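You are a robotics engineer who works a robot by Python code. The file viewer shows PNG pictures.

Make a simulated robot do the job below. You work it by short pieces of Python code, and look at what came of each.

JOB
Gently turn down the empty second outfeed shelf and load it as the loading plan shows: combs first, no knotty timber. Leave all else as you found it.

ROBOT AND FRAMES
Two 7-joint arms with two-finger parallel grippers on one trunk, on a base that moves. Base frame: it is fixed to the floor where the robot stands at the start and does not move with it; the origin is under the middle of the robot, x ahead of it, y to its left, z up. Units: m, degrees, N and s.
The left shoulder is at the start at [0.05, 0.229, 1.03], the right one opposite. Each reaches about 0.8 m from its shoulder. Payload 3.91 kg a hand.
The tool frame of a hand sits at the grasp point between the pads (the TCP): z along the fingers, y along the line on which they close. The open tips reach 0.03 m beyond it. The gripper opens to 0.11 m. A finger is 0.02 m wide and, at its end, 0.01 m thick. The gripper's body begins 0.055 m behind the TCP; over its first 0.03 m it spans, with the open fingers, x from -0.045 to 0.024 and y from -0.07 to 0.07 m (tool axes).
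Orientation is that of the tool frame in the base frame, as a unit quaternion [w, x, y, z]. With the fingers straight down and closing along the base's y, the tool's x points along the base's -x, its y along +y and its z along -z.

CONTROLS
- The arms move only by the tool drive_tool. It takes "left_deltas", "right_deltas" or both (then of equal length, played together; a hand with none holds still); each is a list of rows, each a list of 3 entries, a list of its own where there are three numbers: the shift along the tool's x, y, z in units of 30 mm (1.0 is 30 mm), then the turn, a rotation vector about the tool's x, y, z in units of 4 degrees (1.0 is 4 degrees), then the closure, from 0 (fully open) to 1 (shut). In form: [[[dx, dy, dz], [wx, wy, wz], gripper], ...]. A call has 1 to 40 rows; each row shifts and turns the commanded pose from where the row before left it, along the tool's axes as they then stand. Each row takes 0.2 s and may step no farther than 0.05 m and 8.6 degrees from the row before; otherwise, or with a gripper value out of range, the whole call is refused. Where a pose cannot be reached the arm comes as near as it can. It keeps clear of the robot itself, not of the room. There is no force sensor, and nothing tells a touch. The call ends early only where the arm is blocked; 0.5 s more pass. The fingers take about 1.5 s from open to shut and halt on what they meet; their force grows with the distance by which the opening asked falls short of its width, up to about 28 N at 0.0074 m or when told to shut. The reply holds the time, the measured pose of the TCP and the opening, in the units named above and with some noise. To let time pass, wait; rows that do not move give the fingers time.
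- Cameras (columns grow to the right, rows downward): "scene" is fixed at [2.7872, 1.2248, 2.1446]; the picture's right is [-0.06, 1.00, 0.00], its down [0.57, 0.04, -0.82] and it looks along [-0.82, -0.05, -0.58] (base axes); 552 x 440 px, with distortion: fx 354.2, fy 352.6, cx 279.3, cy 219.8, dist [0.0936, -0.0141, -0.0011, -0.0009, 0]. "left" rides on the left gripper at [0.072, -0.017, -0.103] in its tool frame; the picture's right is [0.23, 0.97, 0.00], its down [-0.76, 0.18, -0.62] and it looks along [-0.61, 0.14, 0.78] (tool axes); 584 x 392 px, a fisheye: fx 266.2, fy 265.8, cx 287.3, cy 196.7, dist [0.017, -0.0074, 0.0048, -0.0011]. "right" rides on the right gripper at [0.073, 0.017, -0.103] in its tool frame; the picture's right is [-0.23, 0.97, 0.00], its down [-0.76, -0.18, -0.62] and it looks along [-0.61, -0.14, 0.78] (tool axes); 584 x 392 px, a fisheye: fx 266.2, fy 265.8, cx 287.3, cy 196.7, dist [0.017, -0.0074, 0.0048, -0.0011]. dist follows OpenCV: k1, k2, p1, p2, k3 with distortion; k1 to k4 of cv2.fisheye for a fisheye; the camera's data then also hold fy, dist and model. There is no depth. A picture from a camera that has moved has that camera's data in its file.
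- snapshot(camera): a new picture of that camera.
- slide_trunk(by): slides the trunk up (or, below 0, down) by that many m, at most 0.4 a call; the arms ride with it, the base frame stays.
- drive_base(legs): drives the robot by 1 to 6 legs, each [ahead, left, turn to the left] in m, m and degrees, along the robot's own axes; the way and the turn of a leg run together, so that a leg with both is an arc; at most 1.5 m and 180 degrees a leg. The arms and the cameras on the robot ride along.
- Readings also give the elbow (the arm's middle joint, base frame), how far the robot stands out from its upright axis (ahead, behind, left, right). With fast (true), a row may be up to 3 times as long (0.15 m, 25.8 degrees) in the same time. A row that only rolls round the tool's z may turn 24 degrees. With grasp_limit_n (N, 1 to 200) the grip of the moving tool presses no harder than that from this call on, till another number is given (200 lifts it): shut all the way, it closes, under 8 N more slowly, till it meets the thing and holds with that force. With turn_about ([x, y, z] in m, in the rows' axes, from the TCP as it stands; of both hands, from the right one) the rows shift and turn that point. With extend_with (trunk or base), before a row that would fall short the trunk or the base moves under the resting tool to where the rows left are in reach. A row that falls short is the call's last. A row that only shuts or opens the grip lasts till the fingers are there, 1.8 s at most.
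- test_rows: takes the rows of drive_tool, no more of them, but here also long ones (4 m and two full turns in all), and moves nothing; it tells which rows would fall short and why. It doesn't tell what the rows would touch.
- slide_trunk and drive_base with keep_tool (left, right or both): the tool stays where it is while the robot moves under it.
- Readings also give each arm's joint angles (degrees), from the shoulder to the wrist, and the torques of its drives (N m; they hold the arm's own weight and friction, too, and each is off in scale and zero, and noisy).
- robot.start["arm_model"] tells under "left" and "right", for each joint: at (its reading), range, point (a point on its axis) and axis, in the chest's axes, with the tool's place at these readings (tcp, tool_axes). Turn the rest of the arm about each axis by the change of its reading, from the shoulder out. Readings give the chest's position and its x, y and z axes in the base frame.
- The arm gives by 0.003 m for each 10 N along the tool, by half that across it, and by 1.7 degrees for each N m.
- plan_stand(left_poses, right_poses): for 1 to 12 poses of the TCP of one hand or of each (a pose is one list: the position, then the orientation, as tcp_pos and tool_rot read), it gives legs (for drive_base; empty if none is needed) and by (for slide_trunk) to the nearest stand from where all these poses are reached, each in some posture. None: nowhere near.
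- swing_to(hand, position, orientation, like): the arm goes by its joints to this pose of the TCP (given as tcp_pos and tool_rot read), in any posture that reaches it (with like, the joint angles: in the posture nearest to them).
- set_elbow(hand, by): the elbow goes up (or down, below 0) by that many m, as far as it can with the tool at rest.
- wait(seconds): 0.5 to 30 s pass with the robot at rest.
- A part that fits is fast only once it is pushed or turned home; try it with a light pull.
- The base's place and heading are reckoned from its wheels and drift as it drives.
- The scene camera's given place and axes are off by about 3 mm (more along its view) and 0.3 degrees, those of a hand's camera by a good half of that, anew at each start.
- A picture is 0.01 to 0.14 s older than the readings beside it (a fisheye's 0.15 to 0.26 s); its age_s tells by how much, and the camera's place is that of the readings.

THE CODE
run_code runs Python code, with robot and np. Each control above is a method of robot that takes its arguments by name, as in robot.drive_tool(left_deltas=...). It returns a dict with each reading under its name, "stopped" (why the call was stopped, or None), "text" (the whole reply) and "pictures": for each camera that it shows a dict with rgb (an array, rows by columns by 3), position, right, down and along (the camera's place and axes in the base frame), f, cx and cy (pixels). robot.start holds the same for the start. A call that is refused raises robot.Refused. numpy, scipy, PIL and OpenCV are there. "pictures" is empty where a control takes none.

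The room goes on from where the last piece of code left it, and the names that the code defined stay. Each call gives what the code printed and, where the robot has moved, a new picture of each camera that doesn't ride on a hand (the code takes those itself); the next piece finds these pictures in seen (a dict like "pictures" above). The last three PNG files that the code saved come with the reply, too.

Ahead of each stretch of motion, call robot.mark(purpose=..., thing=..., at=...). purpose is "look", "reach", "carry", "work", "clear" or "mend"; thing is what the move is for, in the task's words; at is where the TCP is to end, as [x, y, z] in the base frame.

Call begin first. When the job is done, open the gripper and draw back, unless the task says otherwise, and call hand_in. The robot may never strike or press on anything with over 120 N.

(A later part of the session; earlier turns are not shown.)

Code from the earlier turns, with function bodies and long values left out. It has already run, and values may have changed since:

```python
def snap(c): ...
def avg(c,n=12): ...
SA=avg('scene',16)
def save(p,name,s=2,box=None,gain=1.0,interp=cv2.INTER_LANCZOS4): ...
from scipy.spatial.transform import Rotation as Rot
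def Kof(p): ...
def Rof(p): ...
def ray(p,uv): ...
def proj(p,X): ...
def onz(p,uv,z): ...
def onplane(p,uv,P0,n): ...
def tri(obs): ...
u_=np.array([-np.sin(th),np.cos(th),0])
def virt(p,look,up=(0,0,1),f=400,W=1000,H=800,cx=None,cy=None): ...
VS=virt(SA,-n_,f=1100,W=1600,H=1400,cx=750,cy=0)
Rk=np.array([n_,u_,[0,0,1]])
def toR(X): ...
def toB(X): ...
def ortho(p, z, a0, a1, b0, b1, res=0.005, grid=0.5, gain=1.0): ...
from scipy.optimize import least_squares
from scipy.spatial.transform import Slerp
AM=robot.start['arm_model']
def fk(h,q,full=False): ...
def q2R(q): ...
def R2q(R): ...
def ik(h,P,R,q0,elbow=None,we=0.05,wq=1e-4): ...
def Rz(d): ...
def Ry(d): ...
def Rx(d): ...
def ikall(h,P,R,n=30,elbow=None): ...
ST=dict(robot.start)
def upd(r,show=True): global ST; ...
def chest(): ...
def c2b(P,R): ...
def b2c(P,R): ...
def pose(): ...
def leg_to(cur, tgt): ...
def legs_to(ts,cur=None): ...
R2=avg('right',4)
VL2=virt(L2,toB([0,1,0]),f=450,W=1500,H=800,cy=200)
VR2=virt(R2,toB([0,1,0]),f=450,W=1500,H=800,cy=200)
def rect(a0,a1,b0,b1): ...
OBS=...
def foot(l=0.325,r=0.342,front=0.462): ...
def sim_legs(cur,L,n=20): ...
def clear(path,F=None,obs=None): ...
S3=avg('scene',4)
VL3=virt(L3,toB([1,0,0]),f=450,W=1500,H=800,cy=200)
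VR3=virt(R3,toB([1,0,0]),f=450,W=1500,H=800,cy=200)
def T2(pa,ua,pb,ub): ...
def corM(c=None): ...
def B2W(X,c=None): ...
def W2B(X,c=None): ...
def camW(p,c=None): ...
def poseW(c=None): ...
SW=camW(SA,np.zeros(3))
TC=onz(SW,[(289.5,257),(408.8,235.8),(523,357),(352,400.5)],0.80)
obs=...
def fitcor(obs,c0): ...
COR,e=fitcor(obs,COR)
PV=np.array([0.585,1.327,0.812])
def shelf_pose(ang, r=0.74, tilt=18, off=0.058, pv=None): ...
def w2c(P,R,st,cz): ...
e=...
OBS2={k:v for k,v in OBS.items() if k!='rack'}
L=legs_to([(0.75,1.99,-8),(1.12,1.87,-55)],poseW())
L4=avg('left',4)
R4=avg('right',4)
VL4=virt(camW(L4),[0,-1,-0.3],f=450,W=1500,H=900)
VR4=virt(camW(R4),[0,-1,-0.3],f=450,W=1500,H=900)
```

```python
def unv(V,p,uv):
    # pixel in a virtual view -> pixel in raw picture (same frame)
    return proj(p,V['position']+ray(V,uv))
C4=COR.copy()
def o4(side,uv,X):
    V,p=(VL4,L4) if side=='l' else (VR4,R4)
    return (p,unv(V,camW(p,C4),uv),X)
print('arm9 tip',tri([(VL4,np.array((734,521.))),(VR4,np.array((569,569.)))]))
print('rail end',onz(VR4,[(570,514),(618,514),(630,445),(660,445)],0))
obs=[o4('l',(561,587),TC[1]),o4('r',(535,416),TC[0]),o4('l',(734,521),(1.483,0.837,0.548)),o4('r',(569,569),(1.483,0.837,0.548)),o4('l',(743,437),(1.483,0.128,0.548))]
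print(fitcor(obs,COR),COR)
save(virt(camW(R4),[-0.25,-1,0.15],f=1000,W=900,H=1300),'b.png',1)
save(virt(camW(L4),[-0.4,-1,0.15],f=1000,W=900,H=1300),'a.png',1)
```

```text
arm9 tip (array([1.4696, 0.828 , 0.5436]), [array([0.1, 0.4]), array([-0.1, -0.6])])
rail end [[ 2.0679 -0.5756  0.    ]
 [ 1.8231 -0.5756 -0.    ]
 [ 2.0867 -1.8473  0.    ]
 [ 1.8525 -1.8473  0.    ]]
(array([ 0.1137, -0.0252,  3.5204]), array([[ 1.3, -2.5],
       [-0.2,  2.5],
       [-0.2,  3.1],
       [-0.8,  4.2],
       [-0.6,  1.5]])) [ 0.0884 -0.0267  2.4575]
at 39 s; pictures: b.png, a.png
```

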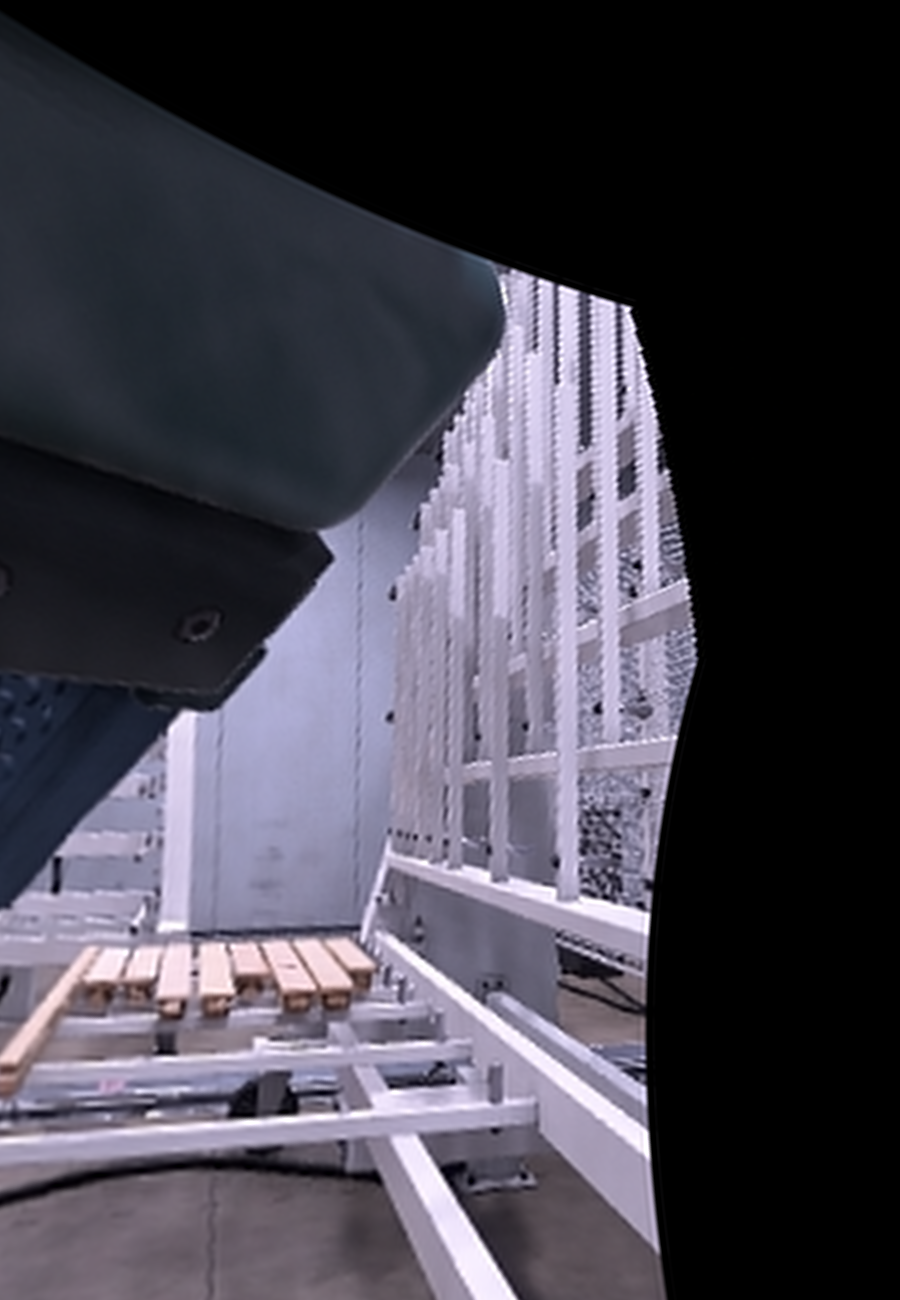

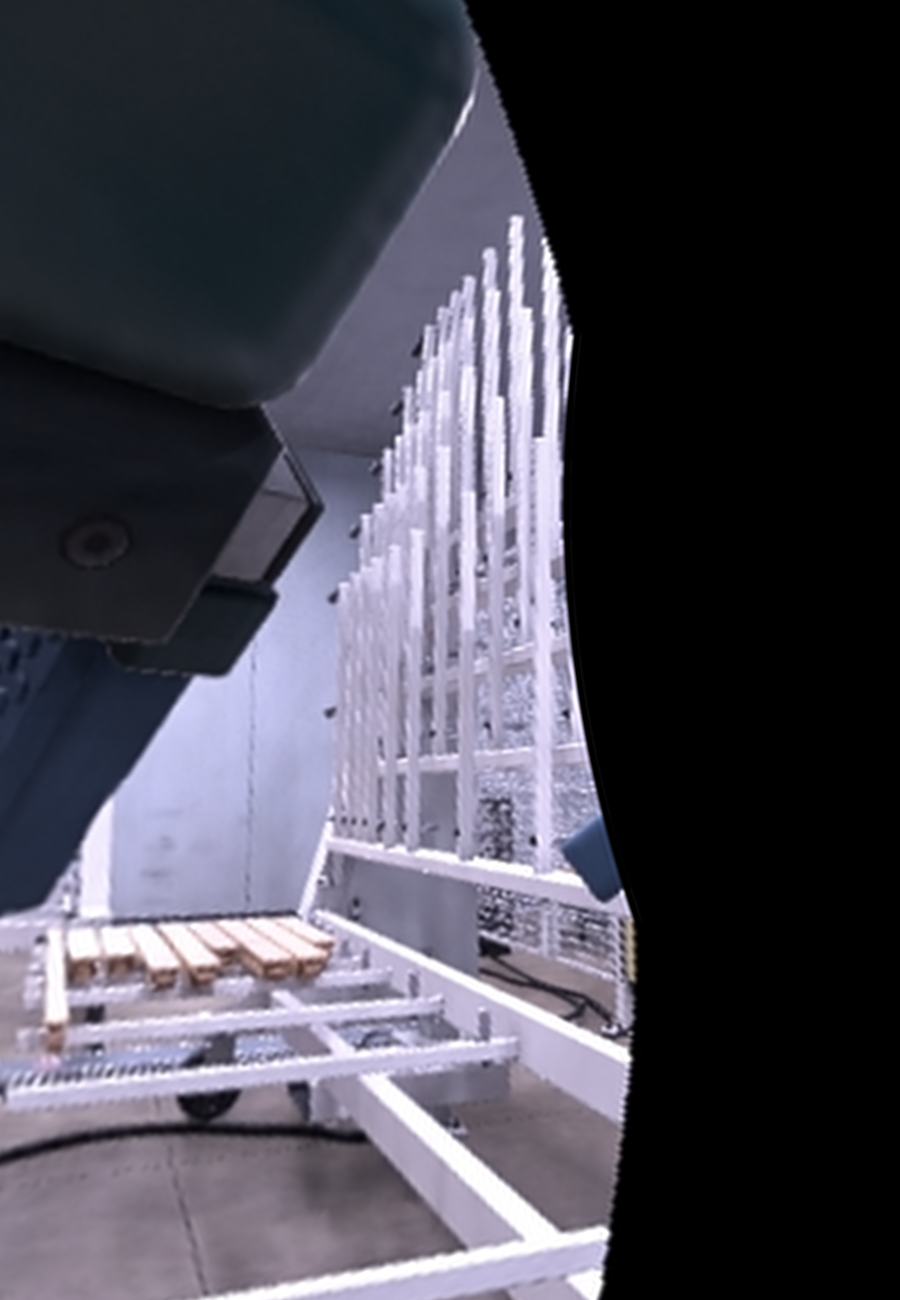

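```python
COR,_=fitcor(obs,COR);print(poseW())
GR={'left':0.0,'right':0.0}
def tcpB(h): return np.array(ST[h+'_tcp_pos']),q2R(ST[h+'_tool_rot'])
def tcpW(h):
    P,R=tcpB(h);M,t=corM();return M@P+t,M@R
def gw(w): return float(np.clip(1-w/0.11,0,1))
def rows_from(P,R,seq):
    rows=[]
    for p,r,g in seq:
        d=R.T@(p-P)/0.03; w=np.degrees(Rot.from_matrix(R.T@r).as_rotvec())/4
        rows.append([d.tolist(),w.tolist(),float(g)]);P,R=p,r
    return rows
def path(way,v=0.04,w=7.0,blend=0.04,ease=True,n=None,vend=None):
    # way: list of (P,R,g); corners are rounded; returns samples after the first
    Ps=np.array([x[0] for x in way],float);Rs=Rot.from_matrix(np.array([x[1] for x in way]));G=np.array([x[2] for x in way],float)
    seg=np.array([max(np.linalg.norm(Ps[i+1]-Ps[i])/v,np.degrees((Rs[i].inv()*Rs[i+1]).magnitude())/w,1e-3) for i in range(len(way)-1)])
    s=np.r_[0,np.cumsum(seg)];S=s[-1];sl=Slerp(s,Rs)
    def at(x):
        x=np.clip(x,0,S);return np.array([np.interp(x,s,Ps[:,k]) for k in range(3)])
    if n is None: n=int(np.ceil(S+(2 if ease else 0)))
    k=np.arange(1,n+1.);wt=np.ones(n)
    if ease: wt=np.minimum(np.minimum(k/2.6,(n+1-k)/3.0),1)
    xs=np.cumsum(wt)/wt.sum()*S;out=[]
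    for x in xs:
        b=min(blend/v,x,S-x)
        p=np.mean([at(x+d) for d in np.linspace(-b,b,9)],0)
        out.append((p,sl(min(x,S)).as_matrix(),np.interp(x,s,G)))
    return out
def go(h,way,test=False,show=True,kw={},**k):
    P,R=tcpW(h);way=[(np.array(p,float),r,g) for p,r,g in way]
    seq=path([(P,R,GR[h])]+way,**k);return run(h,seq,test,show,kw)
def run(h,seq,test=False,show=True,kw={}):
    P,R=tcpW(h);rows=rows_from(P,R,seq)
    if test:
        r=robot.test_rows(**{h+'_deltas':rows});print(len(rows),'rows:',r['text']);return r
    r=upd(robot.drive_tool(**{h+'_deltas':rows},**kw),False);GR[h]=seq[-1][2]
    if show: rep(h,seq[-1])
    return r
def rep(h,tg=None):
    P,R=tcpW(h);s=''
    if tg is not None: s='err mm %s deg %.2f'%(np.round((P-tg[0])*1000,1),np.degrees(Rot.from_matrix(R@tg[1].T).magnitude()))
    print('t',ST['clock'],'stop',ST['stopped'],h,P,'w',ST[h+'_grip_width'],s,'\n   q',np.array(ST[h+'_joint angles']),'tau',np.array(ST[h+'_joint torques']),'elb',B2W(ST[h+'_elbow']),'cz',ST['chest position'][2])
Pg,Rg=shelf_pose(0);Ppre=Pg-0.11*Rg[:,2]
P0,R0_=tcpW('right')
mid=(np.array([0.93,1.40,1.30]),Slerp([0,1],Rot.from_matrix([R0_,Rg]))(0.55).as_matrix(),gw(0.07))
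WAY=[mid,(Ppre,Rg,gw(0.055))]
r=go('right',WAY,test=True)
seq=path([(P0,R0_,0)]+WAY)
full=seq[1::2]+[(Ppre,Rg,0.5),(Pg,Rg,0.5)]+[(*shelf_pose(a),0.5) for a in range(5,91,5)]
r=run('right',full,test=True);print({k:v for k,v in r.items() if k!='text'})
```

```text
(1.1169430864329914, 1.8888259048044276, -54.97131773133936)
23 rows: right hand would fall short: row 3, 4, 5, 6, 7, 8, 9, 10, 11, 12, 13, 14, 15, 16 (row 3: joint 4 at its end (1 is at the shoulder); short by 0.021 m and 2.0 degrees; another posture of the arm reaches the last pose; with extend_with the robot looks for a place from which the rows are in reach)
31 rows: right hand would fall short: row 2, 3, 4, 5, 6, 7, 8, 9, 10, 11, 12, 13, 14, 15, 16, 17, 18, 19, 20, 21, 22 (row 2: joint 4 at its end (1 is at the shoulder); short by 0.059 m and 5.0 degrees; another posture of the arm reaches the last pose; with extend_with the robot looks for a place from which the rows are in reach)
{'stopped': None, 'right hand would fall short': 'row 2, 3, 4, 5, 6, 7, 8, 9, 10, 11, 12, 13, 14, 15, 16, 17, 18, 19, 20, 21, 22 (row 2: joint 4 at its end (1 is at the shoulder); short by 0.059 m and 5.0 degrees; another posture of the arm reaches the last pose; with extend_with the robot looks for a place from which the rows are in reach)', 'pictures': {}}
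at 39 s; pictures: scene
```

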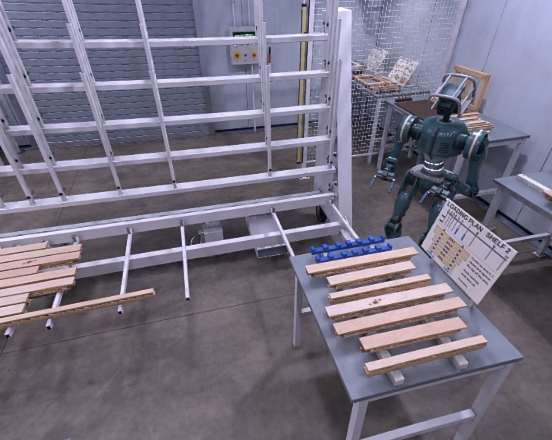

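```python
def W2C(P,R):
    M,t=corM();return b2c(M.T@(np.array(P)-t),M.T@R)
def C2W(P,R):
    p,r=c2b(P,R);M,t=corM();return M@p+t,M@r
def jway(h,P,R,g,q1=None,elbow=None,n=8,q0=None,we=0.01):
    q0=np.array(ST[h+'_joint angles']) if q0 is None else np.array(q0)
    q,e,a,pts=ik(h,*W2C(P,R),q0 if q1 is None else q1,elbow=elbow,we=we)
    print('ik',np.round(q),round(e,4),round(a,2))
    return [(*C2W(*fk(h,q0+(q-q0)*s)),GR[h]+(g-GR[h])*s) for s in np.linspace(0,1,n+1)[1:-1]]+[(np.array(P),R,g)]
WAY=jway('right',Ppre,Rg,gw(0.055),q1=[60,70,30,100,40,-80,-10],elbow=np.array([0.1,-0.45,-0.15]))
print(np.array([w[0] for w in WAY]))
r=go('right',WAY,test=True)
seq=path([(P0,R0_,0)]+WAY,v=0.06,w=11,ease=False)
full=seq+[((Ppre+Pg)/2,Rg,0.5),(Pg,Rg,0.5)]+[(*shelf_pose(a),0.5) for a in np.linspace(4.5,89,18)]
r=run('right',full,test=True)
```

```text
ik [ 55.  75.  65. 105.  50. -98. -16.] 0.0 0.0
[[1.175  1.363  0.9961]
 [1.1149 1.2871 1.0556]
 [1.045  1.2331 1.1374]
 [0.967  1.2089 1.2317]
 [0.8836 1.2184 1.3275]
 [0.7988 1.2617 1.4133]
 [0.717  1.335  1.4793]
 [0.643  1.4316 1.518 ]]
27 rows: every row is in reach
37 rows: every row is in reach
at 39 s; pictures: scene
```

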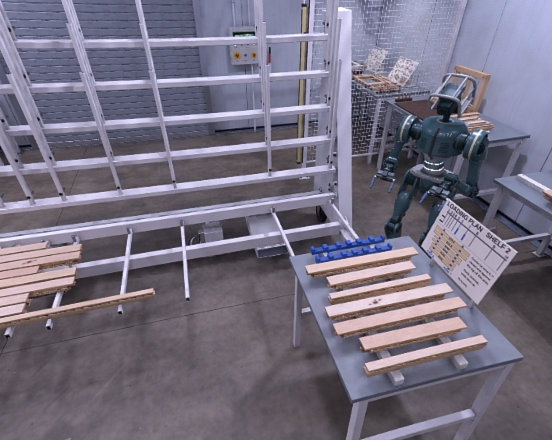

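```python
W2=[(w[0].copy(),w[1],w[2]) for w in WAY]
for i,b in zip(range(7),[1.375,1.32,1.28,1.27,1.29,1.345,1.405]): W2[i][0][1]=b
r=go('right',W2,test=True)
if 'every row' in r['text']:
    robot.mark(purpose='reach',thing='second outfeed shelf',at=W2B(Ppre).tolist())
    go('right',W2)
    R5=avg('right',4);S5=avg('scene',4)
    save(R5,'a.png',2);save(S5,'b.png',6,(290,0,460,250))
```

```text
25 rows: every row is in reach
t 44.2 stop None right [0.6431 1.4308 1.5199] w 0.0553 err mm [ 0.1 -0.8  1.9] deg 0.08 
   q [ 51.3  75.6  67.5 104.5  51.4 -97.4 -15.5] tau [-0.89  6.09 -2.72  1.51  0.38  0.86  0.14] elb [0.7359 1.5002 1.2007] cz 1.2304
at 44 s; pictures: scene, a.png, b.png
```

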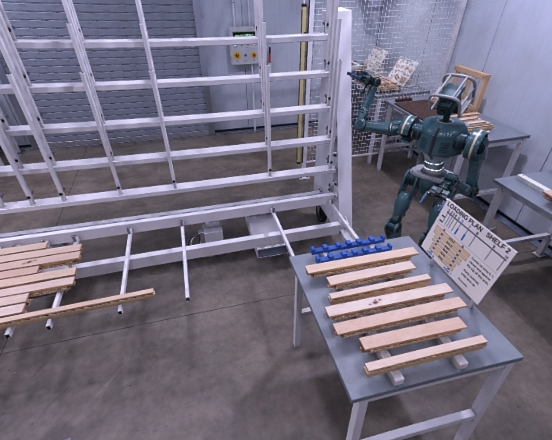

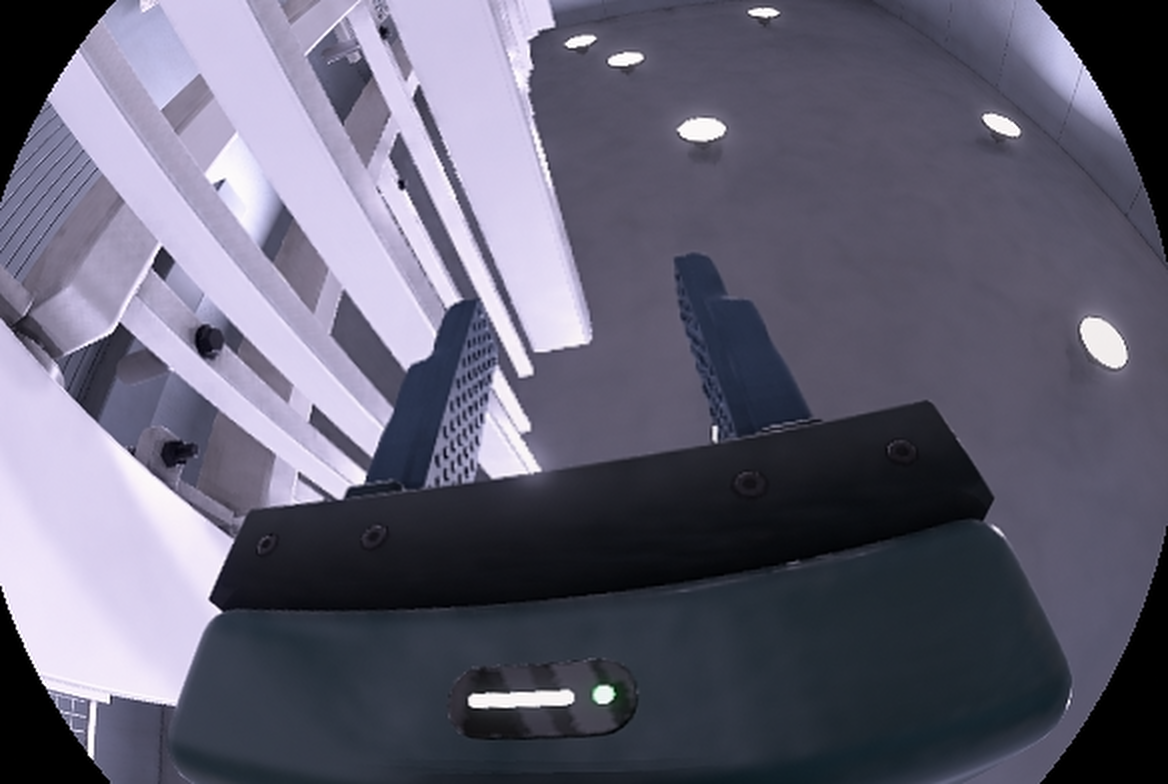

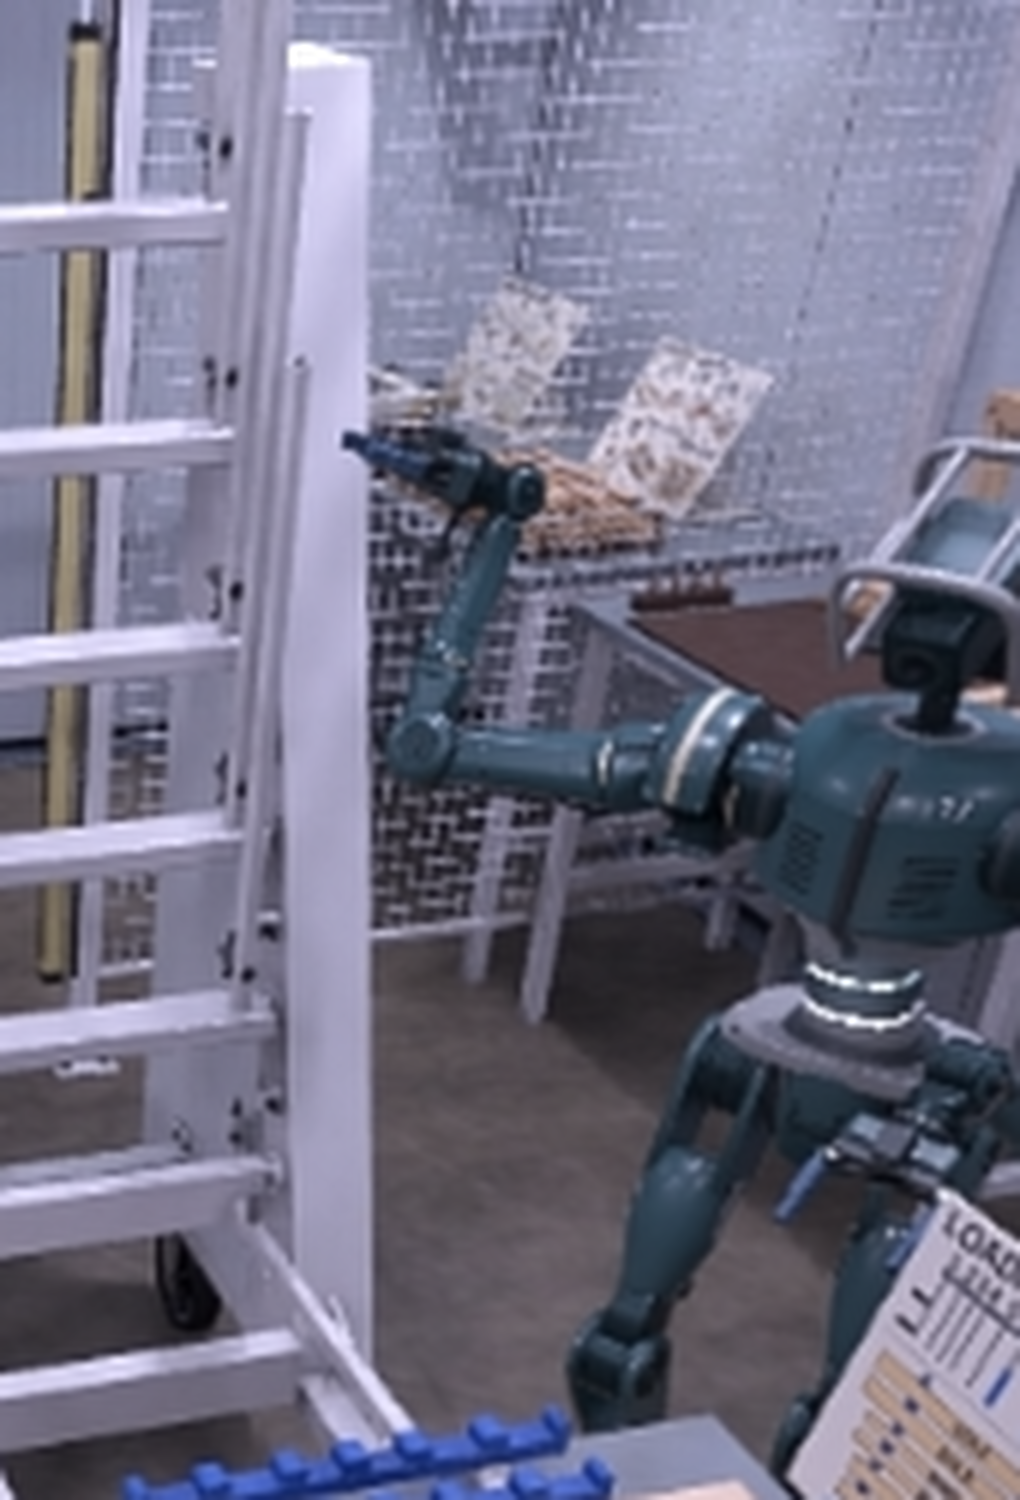

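```python
V5=virt(camW(R5),[0,-1,0],f=500,W=1400,H=1200,cx=400,cy=1000);save(V5,'a.png',1,gain=0.9)
print(V5['position'])
VS5=virt(camW(S5,np.zeros(3)),[-1,0,0],f=3000,W=800,H=700,cx=-1150,cy=-500);save(VS5,'b.png',1)
P,R=tcpW('right')
print('tips pred',proj(VS5,[P+0.03*R[:,2]+s*0.032*R[:,1] for s in(-1,1)]),'wrist',proj(VS5,P-0.19*R[:,2]+[0.04,0,0]))
```

```text
[0.6608 1.5047 1.4199]
tips pred [[238.1996 262.8984]
 [276.0085 283.606 ]] wrist [547.9052 373.2539]
at 44 s; pictures: a.png, b.png
```

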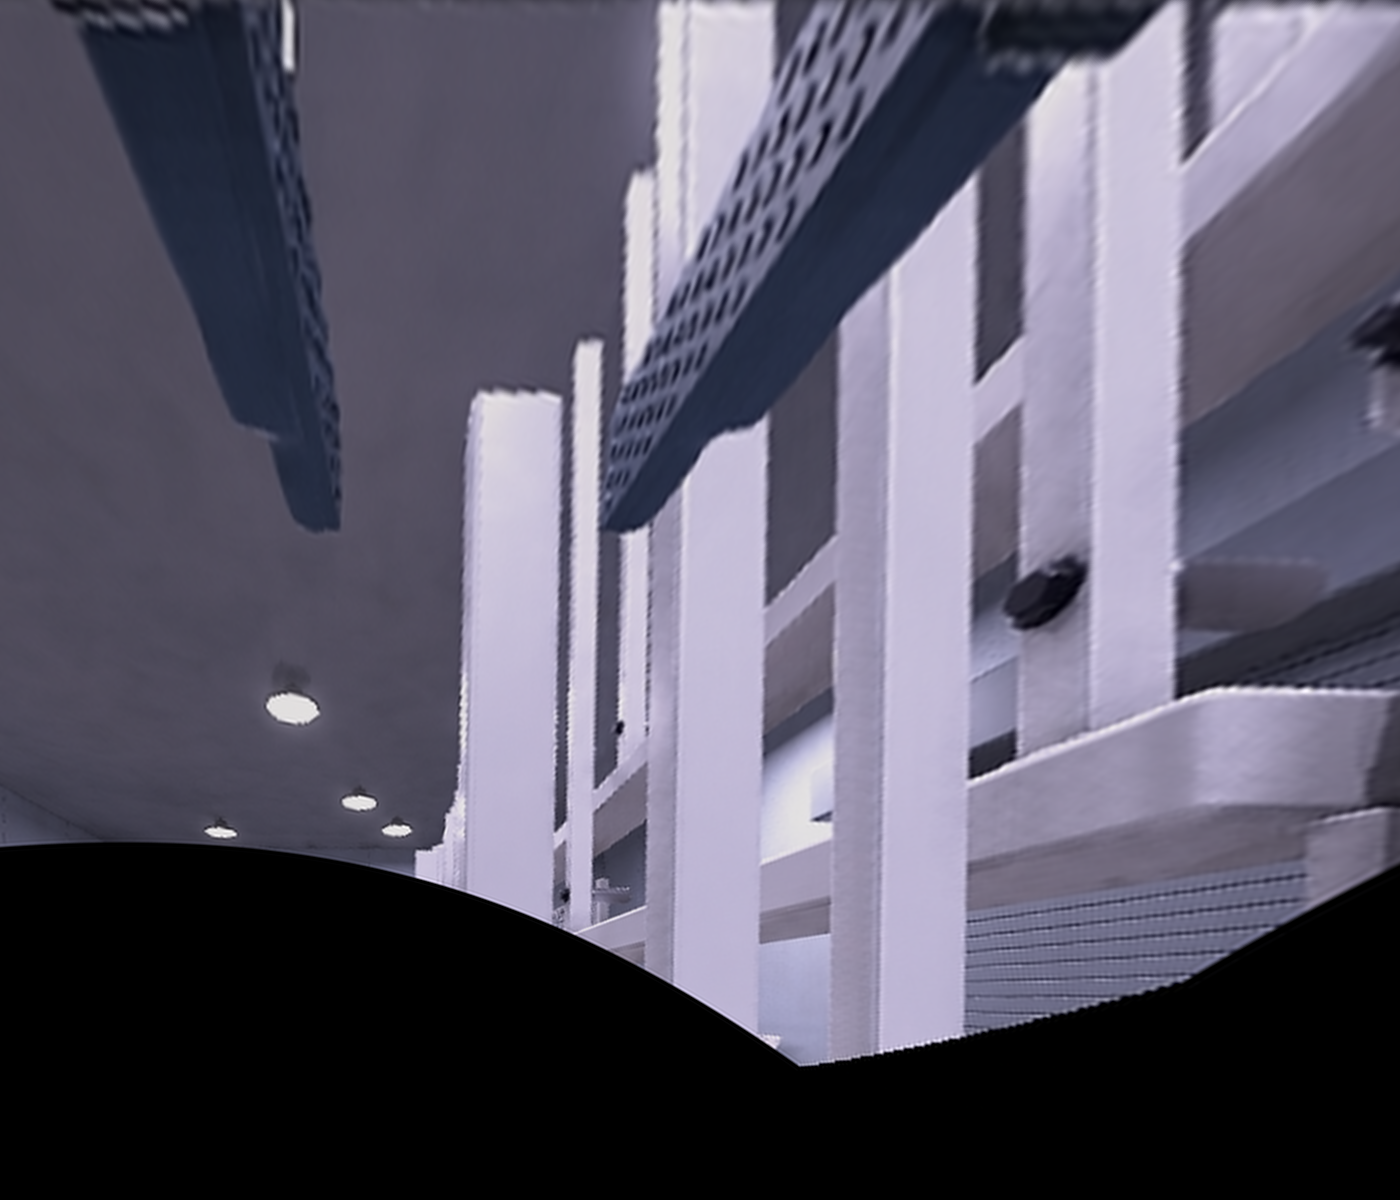

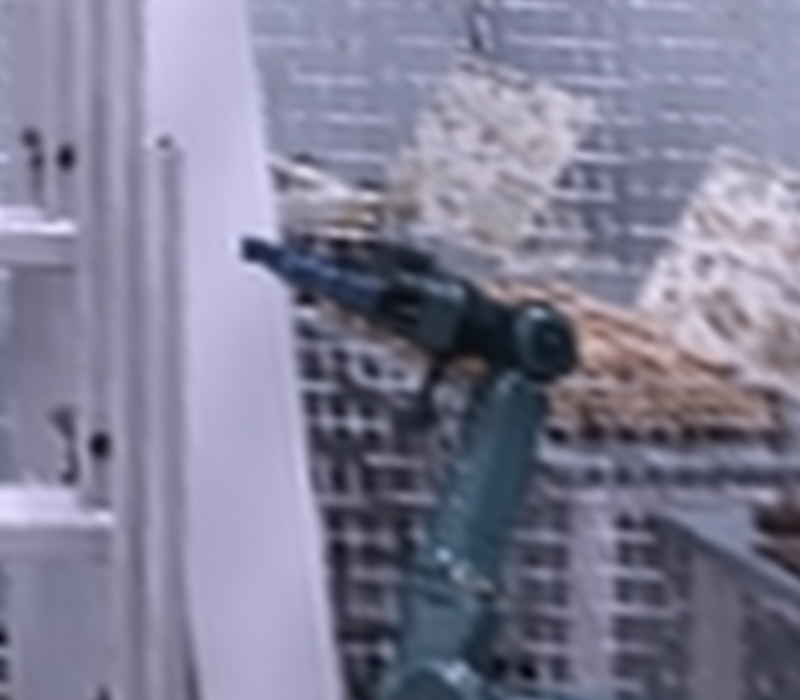

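```python
PV=np.array([0.580,1.321,0.806])
A0=-1.0;RG=0.745
OFF=(0.6214-PV[0]-RG*np.sin(np.radians(A0)))
print('off',OFF)
sp=lambda a:shelf_pose(a,r=RG,off=OFF,pv=PV)
Pg,Rg=sp(A0);print(Pg,sp(88)[0],sp(89)[0],sp(90)[0])
robot.mark(purpose='reach',thing='second outfeed shelf',at=W2B(Pg).tolist())
go('right',[(Pg-0.065*Rg[:,2],Rg,gw(0.055)),(Pg,Rg,gw(0.055))],v=0.025,blend=0.015)
R6=snap('right')
V6=virt(camW(R6),[0,-1,0.8],f=400,W=1200,H=900);save(V6,'a.png',1,gain=0.9)
save(R6,'b.png',2)
```

```text
off 0.054402042795776206
[0.6214 1.321  1.5518] [1.3264 1.321  0.7776] [1.3258 1.321  0.7646] [1.325  1.321  0.7516]
t 46.0 stop None right [0.6213 1.3224 1.549 ] w 0.0553 err mm [-0.1  1.4 -2.8] deg 0.25 
   q [ 48.   79.2  54.9  85.   52.6 -74.4 -17.9] tau [ 0.22  7.73 -1.09  2.91  0.46  0.84  0.08] elb [0.7265 1.5072 1.2136] cz 1.2304
at 46 s; pictures: scene, a.png, b.png
```

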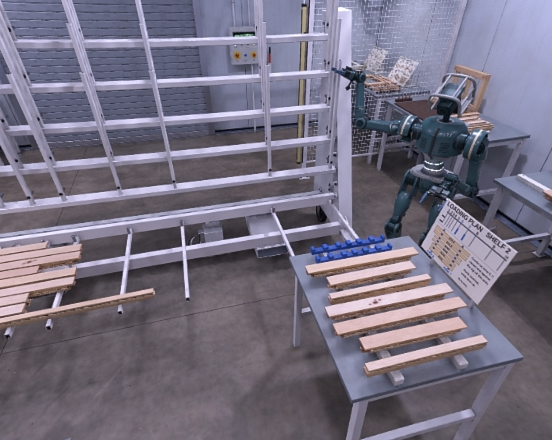

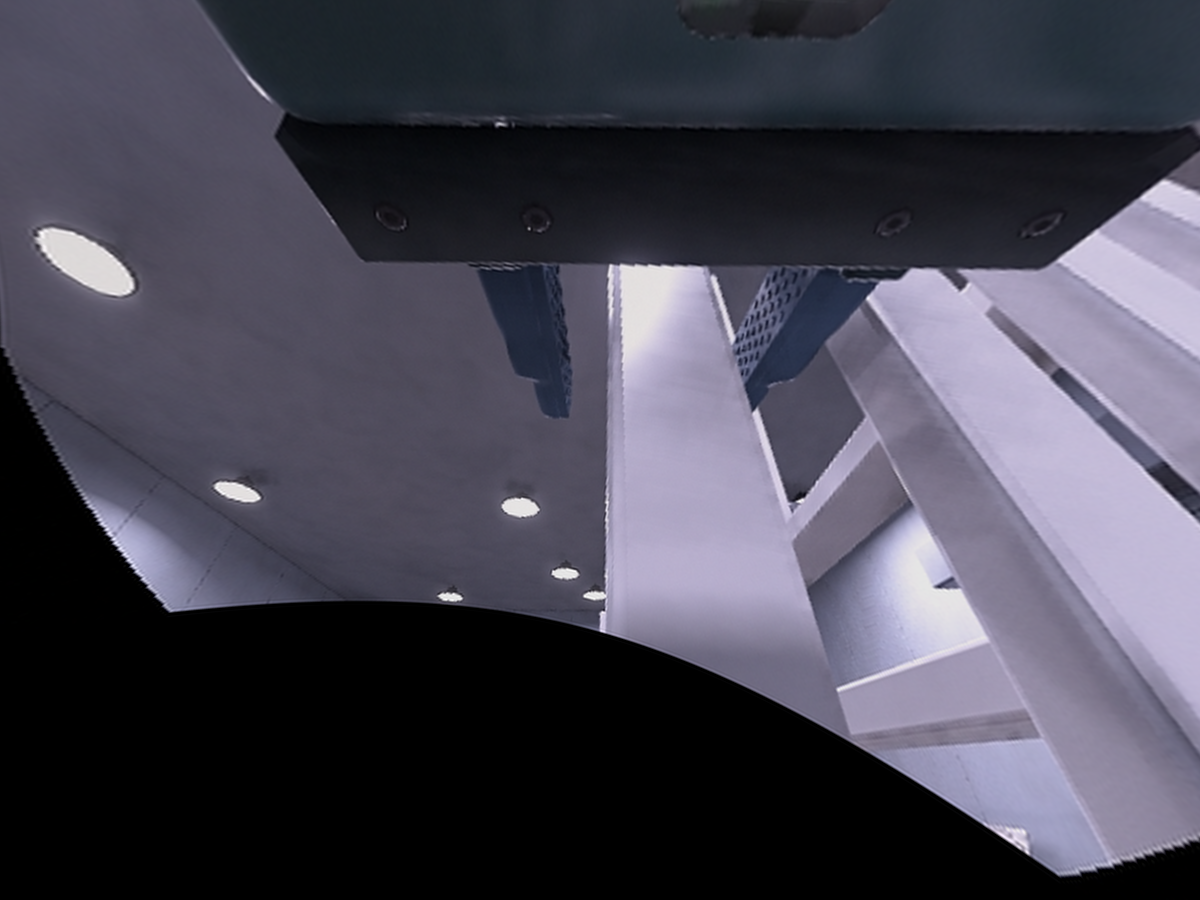

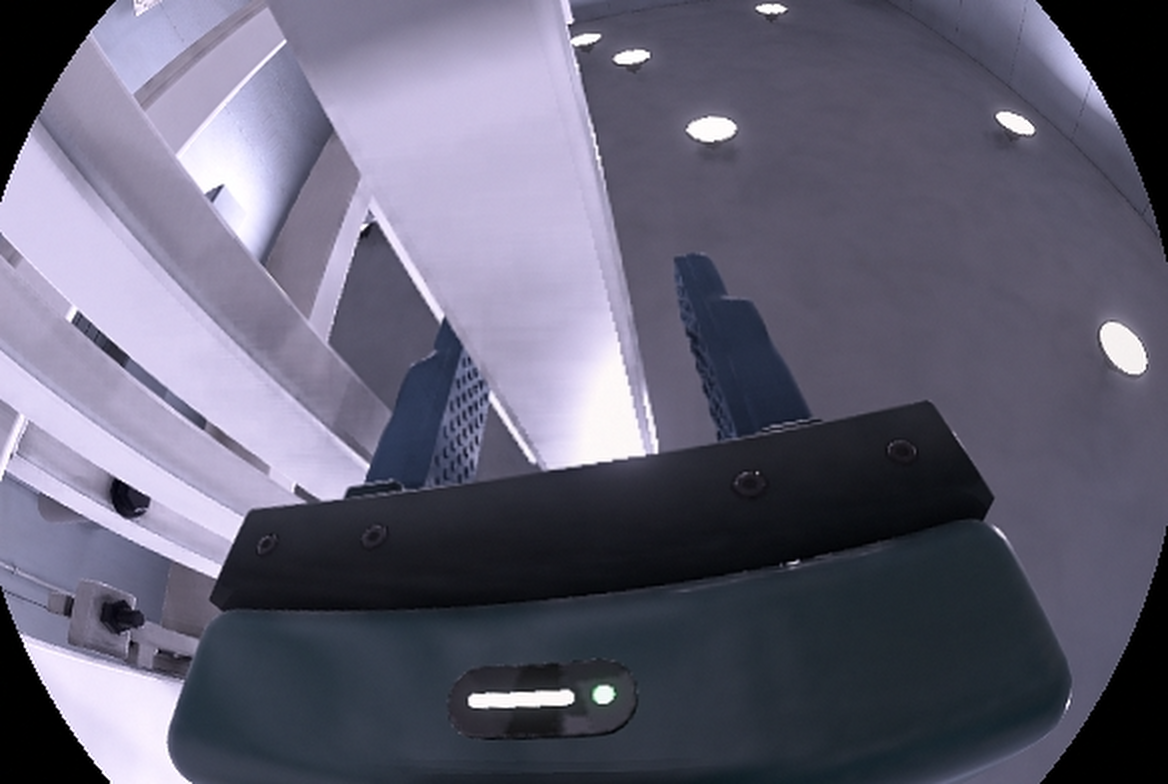

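```python
def lineplane(p,u1,u2):
    n=np.cross(ray(p,u1),ray(p,u2));n/=np.linalg.norm(n);return n,n@p['position']
def line_at_z(pl,z):
    A=np.array([q[0][:2] for q in pl]);b=np.array([q[1]-q[0][2]*z for q in pl]);return np.linalg.lstsq(A,b,rcond=None)[0]
for nm,a,b in[('back',((561,400),(553,915)),((712,290),(846,725))),('front',((477,420),(467,880)),((618,290),(616,620)))]:
    pl=[lineplane(V5,*a),lineplane(V6,*b)];print(nm,line_at_z(pl,1.55),line_at_z(pl,1.46))
print(V6['position'])
```

```text
back [0.6071 1.3342] [0.609 1.336]
front [0.6345 1.3225] [0.6376 1.3312]
[0.6398 1.3965 1.4498]
at 46 s; pictures: none, as the robot has not moved
```

```python
robot.mark(purpose='work',thing='second outfeed shelf',at=W2B(sp(88)[0]).tolist())
P,R=tcpW('right');g=gw(0.026)
run('right',[(P,R,g)])
angs=A0+np.cumsum([0.4,0.8,1.2,1.6,2,2,2,2,1.8,1.4,0.8])
run('right',[(*sp(a),g) for a in angs]);print(angs[-1])
R7=snap('right');save(R7,'a.png',2)
```

```text
t 47.1 stop None right [0.6211 1.3221 1.5488] w 0.03 err mm [-0.2 -0.4 -0.2] deg 0.23 
   q [ 48.1  79.2  54.9  84.8  52.8 -74.4 -18.1] tau [ 0.75  8.41 -1.09  2.83  0.51  0.77  0.09] elb [0.7296 1.5079 1.2126] cz 1.2304
t 49.7 stop None right [0.8428 1.3224 1.5117] w 0.0303 err mm [17.4  1.4  0.2] deg 1.18 
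   q [ 38.6  68.4  42.2 120.2  39.9 -78.3  -2.2] tau [ 8.88  9.94  8.97 -6.69 -4.69  1.69  0.38] elb [0.7598 1.4876 1.1586] cz 1.23
15.0
at 50 s; pictures: scene, a.png
```

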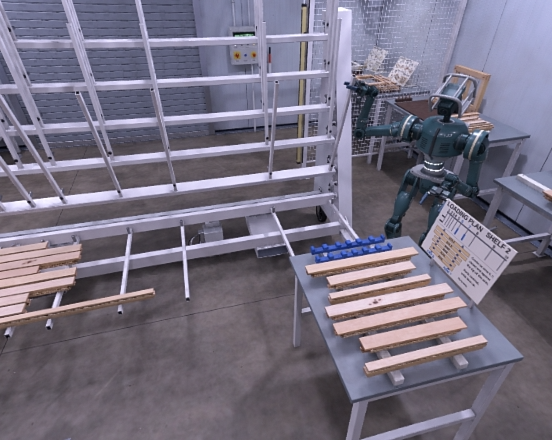

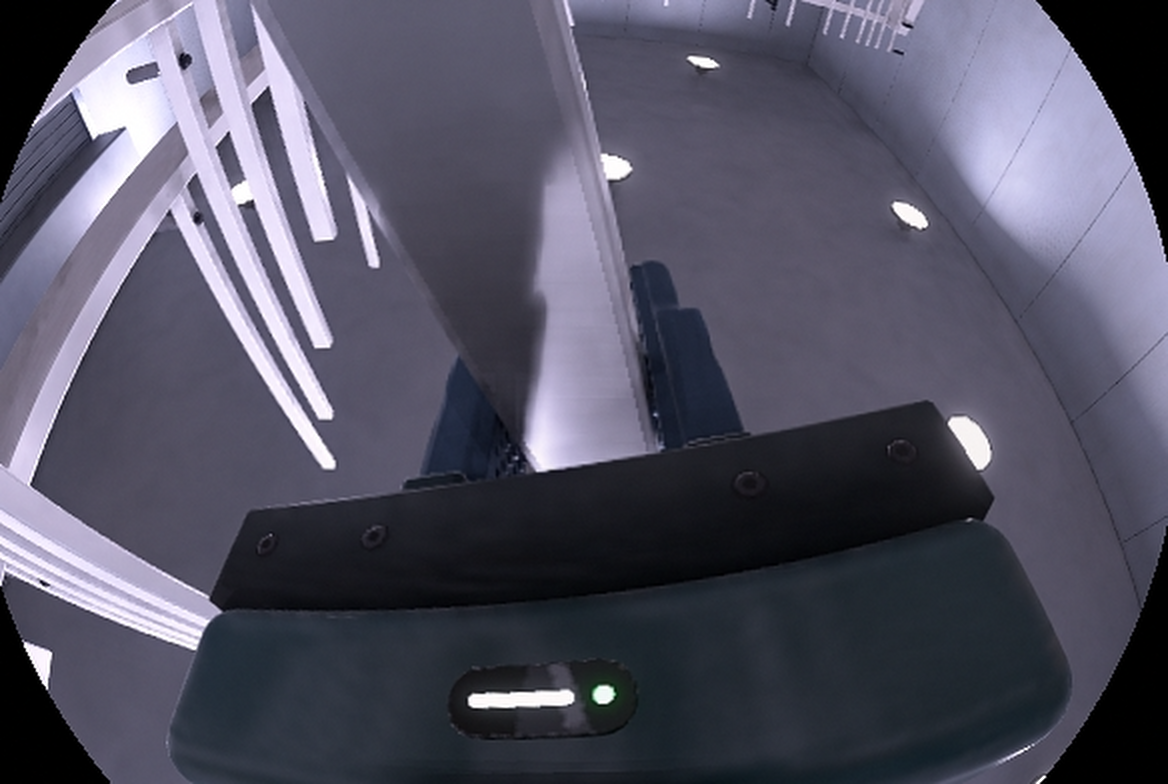

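```python
def jac(h,q):
    P,R,pts,ax=fk(h,q,True);return np.vstack([np.cross(ax,P-pts).T,ax.T])
def greg(h,q):
    P,R,pts,ax=fk(h,q,True);G=np.array([0,0,9.81]);cols=[]
    coms=[((pts[1]+pts[3])/2,3),((pts[3]+pts[5])/2,5),(pts[5],5),(P-0.09*R[:,2],7)]
    for c,n in coms:
        cols.append([np.cross(c-pts[i],G)@ax[i] if i<n else 0 for i in range(7)])
    return np.array(cols).T
D=[('right',[142.8,28.2,-113.2,61.8,128.9,-115.2,32.9],[10.61,-3.57,3.57,-2.46,0.23,-0.1,0.11]),
('left',[140.9,34.0,-83.4,104.2,142.3,-109.3,82.5],[7.95,-1.38,4.2,-3.57,-0.05,0.09,0.0]),
('right',[51.3,75.6,67.5,104.5,51.4,-97.4,-15.5],[-0.89,6.09,-2.72,1.51,0.38,0.86,0.14]),
('right',[48,79.2,54.9,85,52.6,-74.4,-17.9],[0.22,7.73,-1.09,2.91,0.46,0.84,0.08]),
('left',ST['left_joint angles'],ST['left_joint torques'])]
from scipy.optimize import nnls
A=np.vstack([greg(h,q) for h,q,t in D]);b=np.concatenate([t for h,q,t in D]);MS=nnls(A,b)[0];print(MS,np.round((A@MS-b).reshape(-1,7),2))
def wrench(h,full=False):
    q=ST[h+'_joint angles'];dt=np.array(ST[h+'_joint torques'])-greg(h,q)@MS;J=jac(h,q)
    W=np.array([1,1,1,1,4,4,4.]);M,_=corM();C=M@chest()[1]
    if full:
        w=-np.linalg.lstsq(J.T*W[:,None],dt*W,rcond=None)[0];return C@w[:3],C@w[3:]
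    w=-np.linalg.lstsq(J[:3].T*W[:,None],dt*W,rcond=None)[0];return C@w,dt+J[:3].T@w
print(wrench('right'),wrench('right',True))
P,R=tcpW('right');d=P-PV;print(np.hypot(d[0],d[2]),np.hypot(RG,OFF),np.degrees(np.arctan2(d[0],d[2])-np.arctan2(OFF,RG)),np.degrees(Rot.from_matrix(R@sp(15)[1].T).as_rotvec()))
```

```text
[3.5181 0.     0.9975 0.8777] [[-0.04  1.79  0.24 -0.52 -0.23  0.1  -0.11]
 [-1.09  0.95 -0.65 -0.43  0.05 -0.09  0.  ]
 [ 0.69  1.16  0.27 -1.08 -0.16 -0.07 -0.14]
 [ 0.8   1.04  0.26 -0.88 -0.21 -0.06 -0.08]
 [-0.18 -0.09 -0.47 -0.74  0.09 -0.23 -0.01]]
(array([ 21.7504,   7.6564, -12.6951]), array([ 0.1791, -0.8357,  0.4404, -0.0259,  0.031 ,  0.0428,  0.3775])) (array([22.6602,  6.9354, -9.0968]), array([ 0.6297,  0.3856, -0.2313]))
0.7530467261239918 0.7469836559526276 16.249062615671 [0.3243 1.0988 0.2628]
at 50 s; pictures: none, as the robot has not moved
```

```python
print(ST['text'])
S7=avg('scene',6);VS7=virt(camW(S7,np.zeros(3)),[-1,0,0],f=1100,W=1600,H=1000,cx=750,cy=0);save(VS7,'a.png',1)
L7=avg('left',3);save(virt(camW(L7),[-0.4,-1,0.15],f=1000,W=900,H=1300),'b.png',1)
```

```text
clock: 49.7
left_tcp_pos: [0.9116, 1.9637, 0.9656]
left_tool_rot: [0.396, 0.383, 0.814, -0.185]
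left_grip_width: 0.1101
left_joint angles: [-6.7, 8.4, -12.7, 135.0, 1.2, -74.9, 6.8]
left_joint torques: [4.7, -0.01, 1.12, 6.03, -0.17, 0.9, 0.01]
left_elbow: [0.6792, 2.2899, 0.9209]
right_tcp_pos: [0.3586, 1.4897, 1.5117]
right_tool_rot: [0.585, 0.265, 0.533, -0.551]
right_grip_width: 0.0303
right_joint angles: [38.6, 68.4, 42.2, 120.2, 39.9, -78.3, -2.2]
right_joint torques: [8.88, 9.94, 8.97, -6.69, -4.69, 1.69, 0.38]
right_elbow: [0.236, 1.628, 1.1586]
right joints allow a turn about the tool's z of: [300.0, -180.0]
trunk travel left (down, up): [-0.45, 0.053]
robot x, y, heading: [0.4775, 2.1077, -40.0]
stands out: [0.464, 0.295, 0.327, 0.589]
chest position: [0.4824, 2.1084, 1.23]
chest axes: [[0.7649, -0.6441, -0.0022], [0.6441, 0.7649, -0.0035], [0.0039, 0.0013, 1.0]]
at 50 s; pictures: a.png, b.png
```

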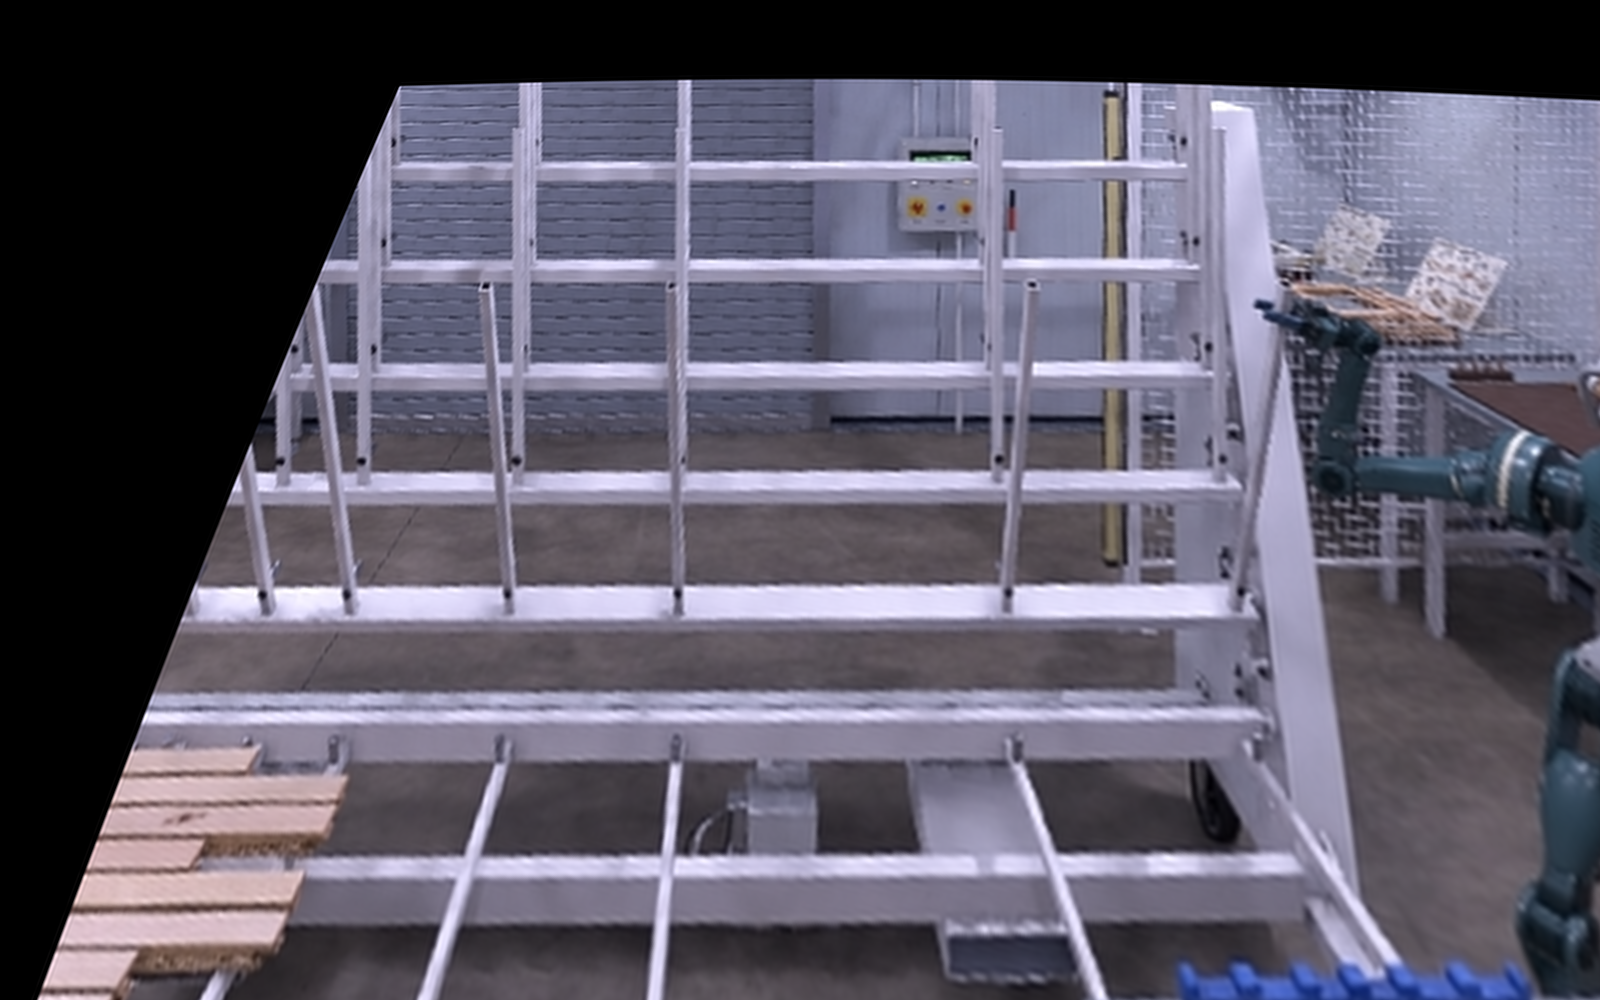

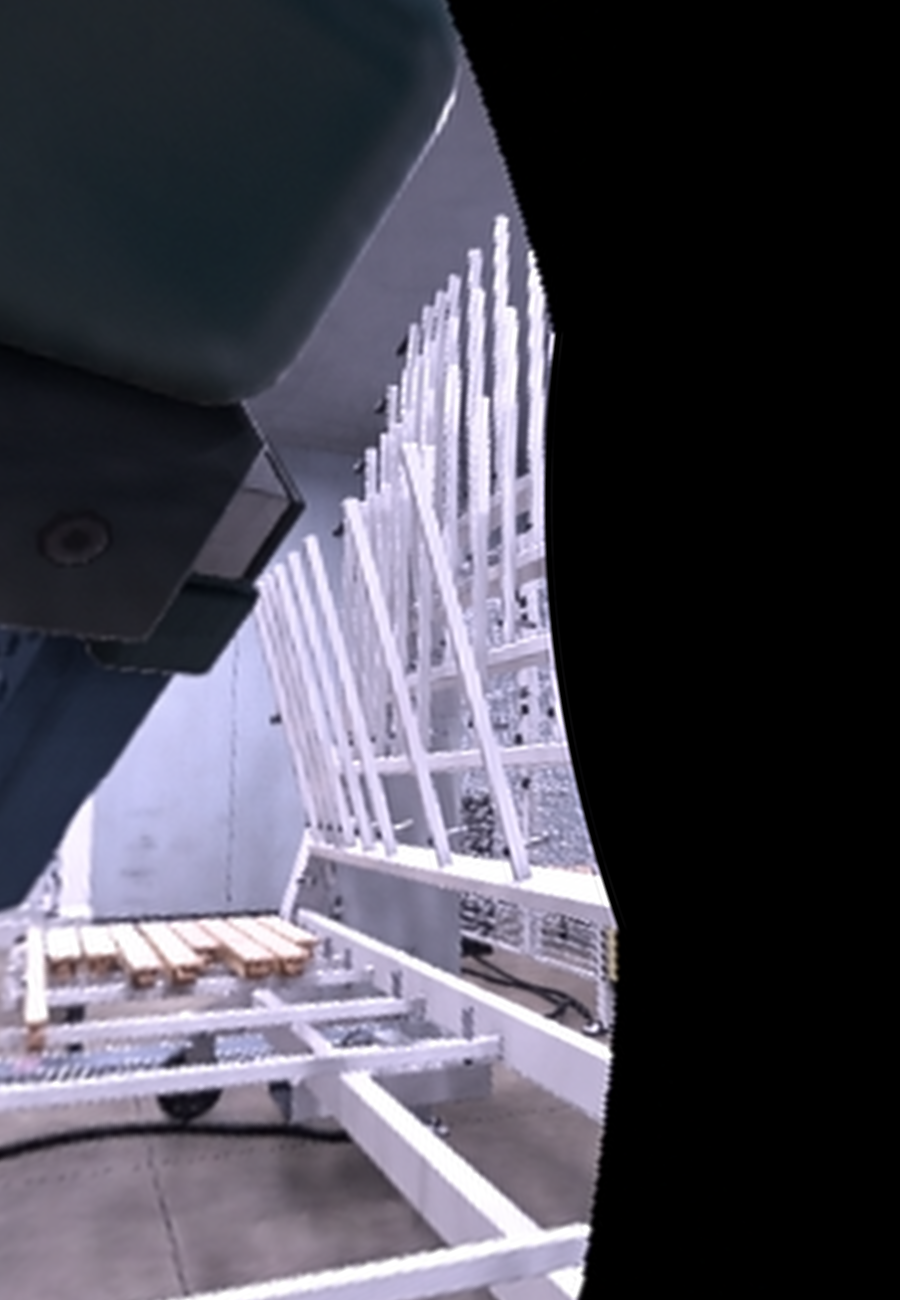

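```python
def runc(h,start,seq,kw={}):
    rows=rows_from(start[0],start[1],seq)
    r=upd(robot.drive_tool(**{h+'_deltas':rows},**kw),False);GR[h]=seq[-1][2];rep(h,seq[-1]);return r
def shelf_state():
    P,R=tcpW('right');d=P-PV;an=np.degrees(np.arctan2(d[0],d[2])-np.arctan2(OFF,RG));t=np.radians(an)
    F,res=wrench('right');print('ang %.2f r %.4f'%(an,np.hypot(d[0],d[2])),'Ft %.1f Fr %.1f Fb %.1f'%(F@[np.cos(t),0,-np.sin(t)],F@[np.sin(t),0,np.cos(t)],F[1]),'res',np.round(res,1));return an
def arc(a0,a1,step=2.0):
    n=int(np.ceil(abs(a1-a0)/step+2));k=np.arange(1,n+1.);wt=np.minimum(np.minimum(k/3,(n+1-k)/3.0),1)
    return runc('right',sp(a0),[(*sp(a),g) for a in a0+(a1-a0)*np.cumsum(wt)/wt.sum()])
arc(15,27);shelf_state()
```

```text
t 51.7 stop None right [0.9893 1.3222 1.4401] w 0.032 err mm [22.6  1.2 -5. ] deg 1.31 
   q [ 34.3  70.3  18.2 136.2  22.5 -78.7  14.2] tau [ 13.09  10.47  15.07 -11.21  -6.9   -2.17   0.42] elb [0.7581 1.4886 1.1569] cz 1.2293
ang 28.66 r 0.7547 Ft 36.8 Fr 3.6 Fb 8.3 res [ 0.5 -0.4  0.2 -0.2  0.1 -0.   0.4]
at 52 s; pictures: scene
```

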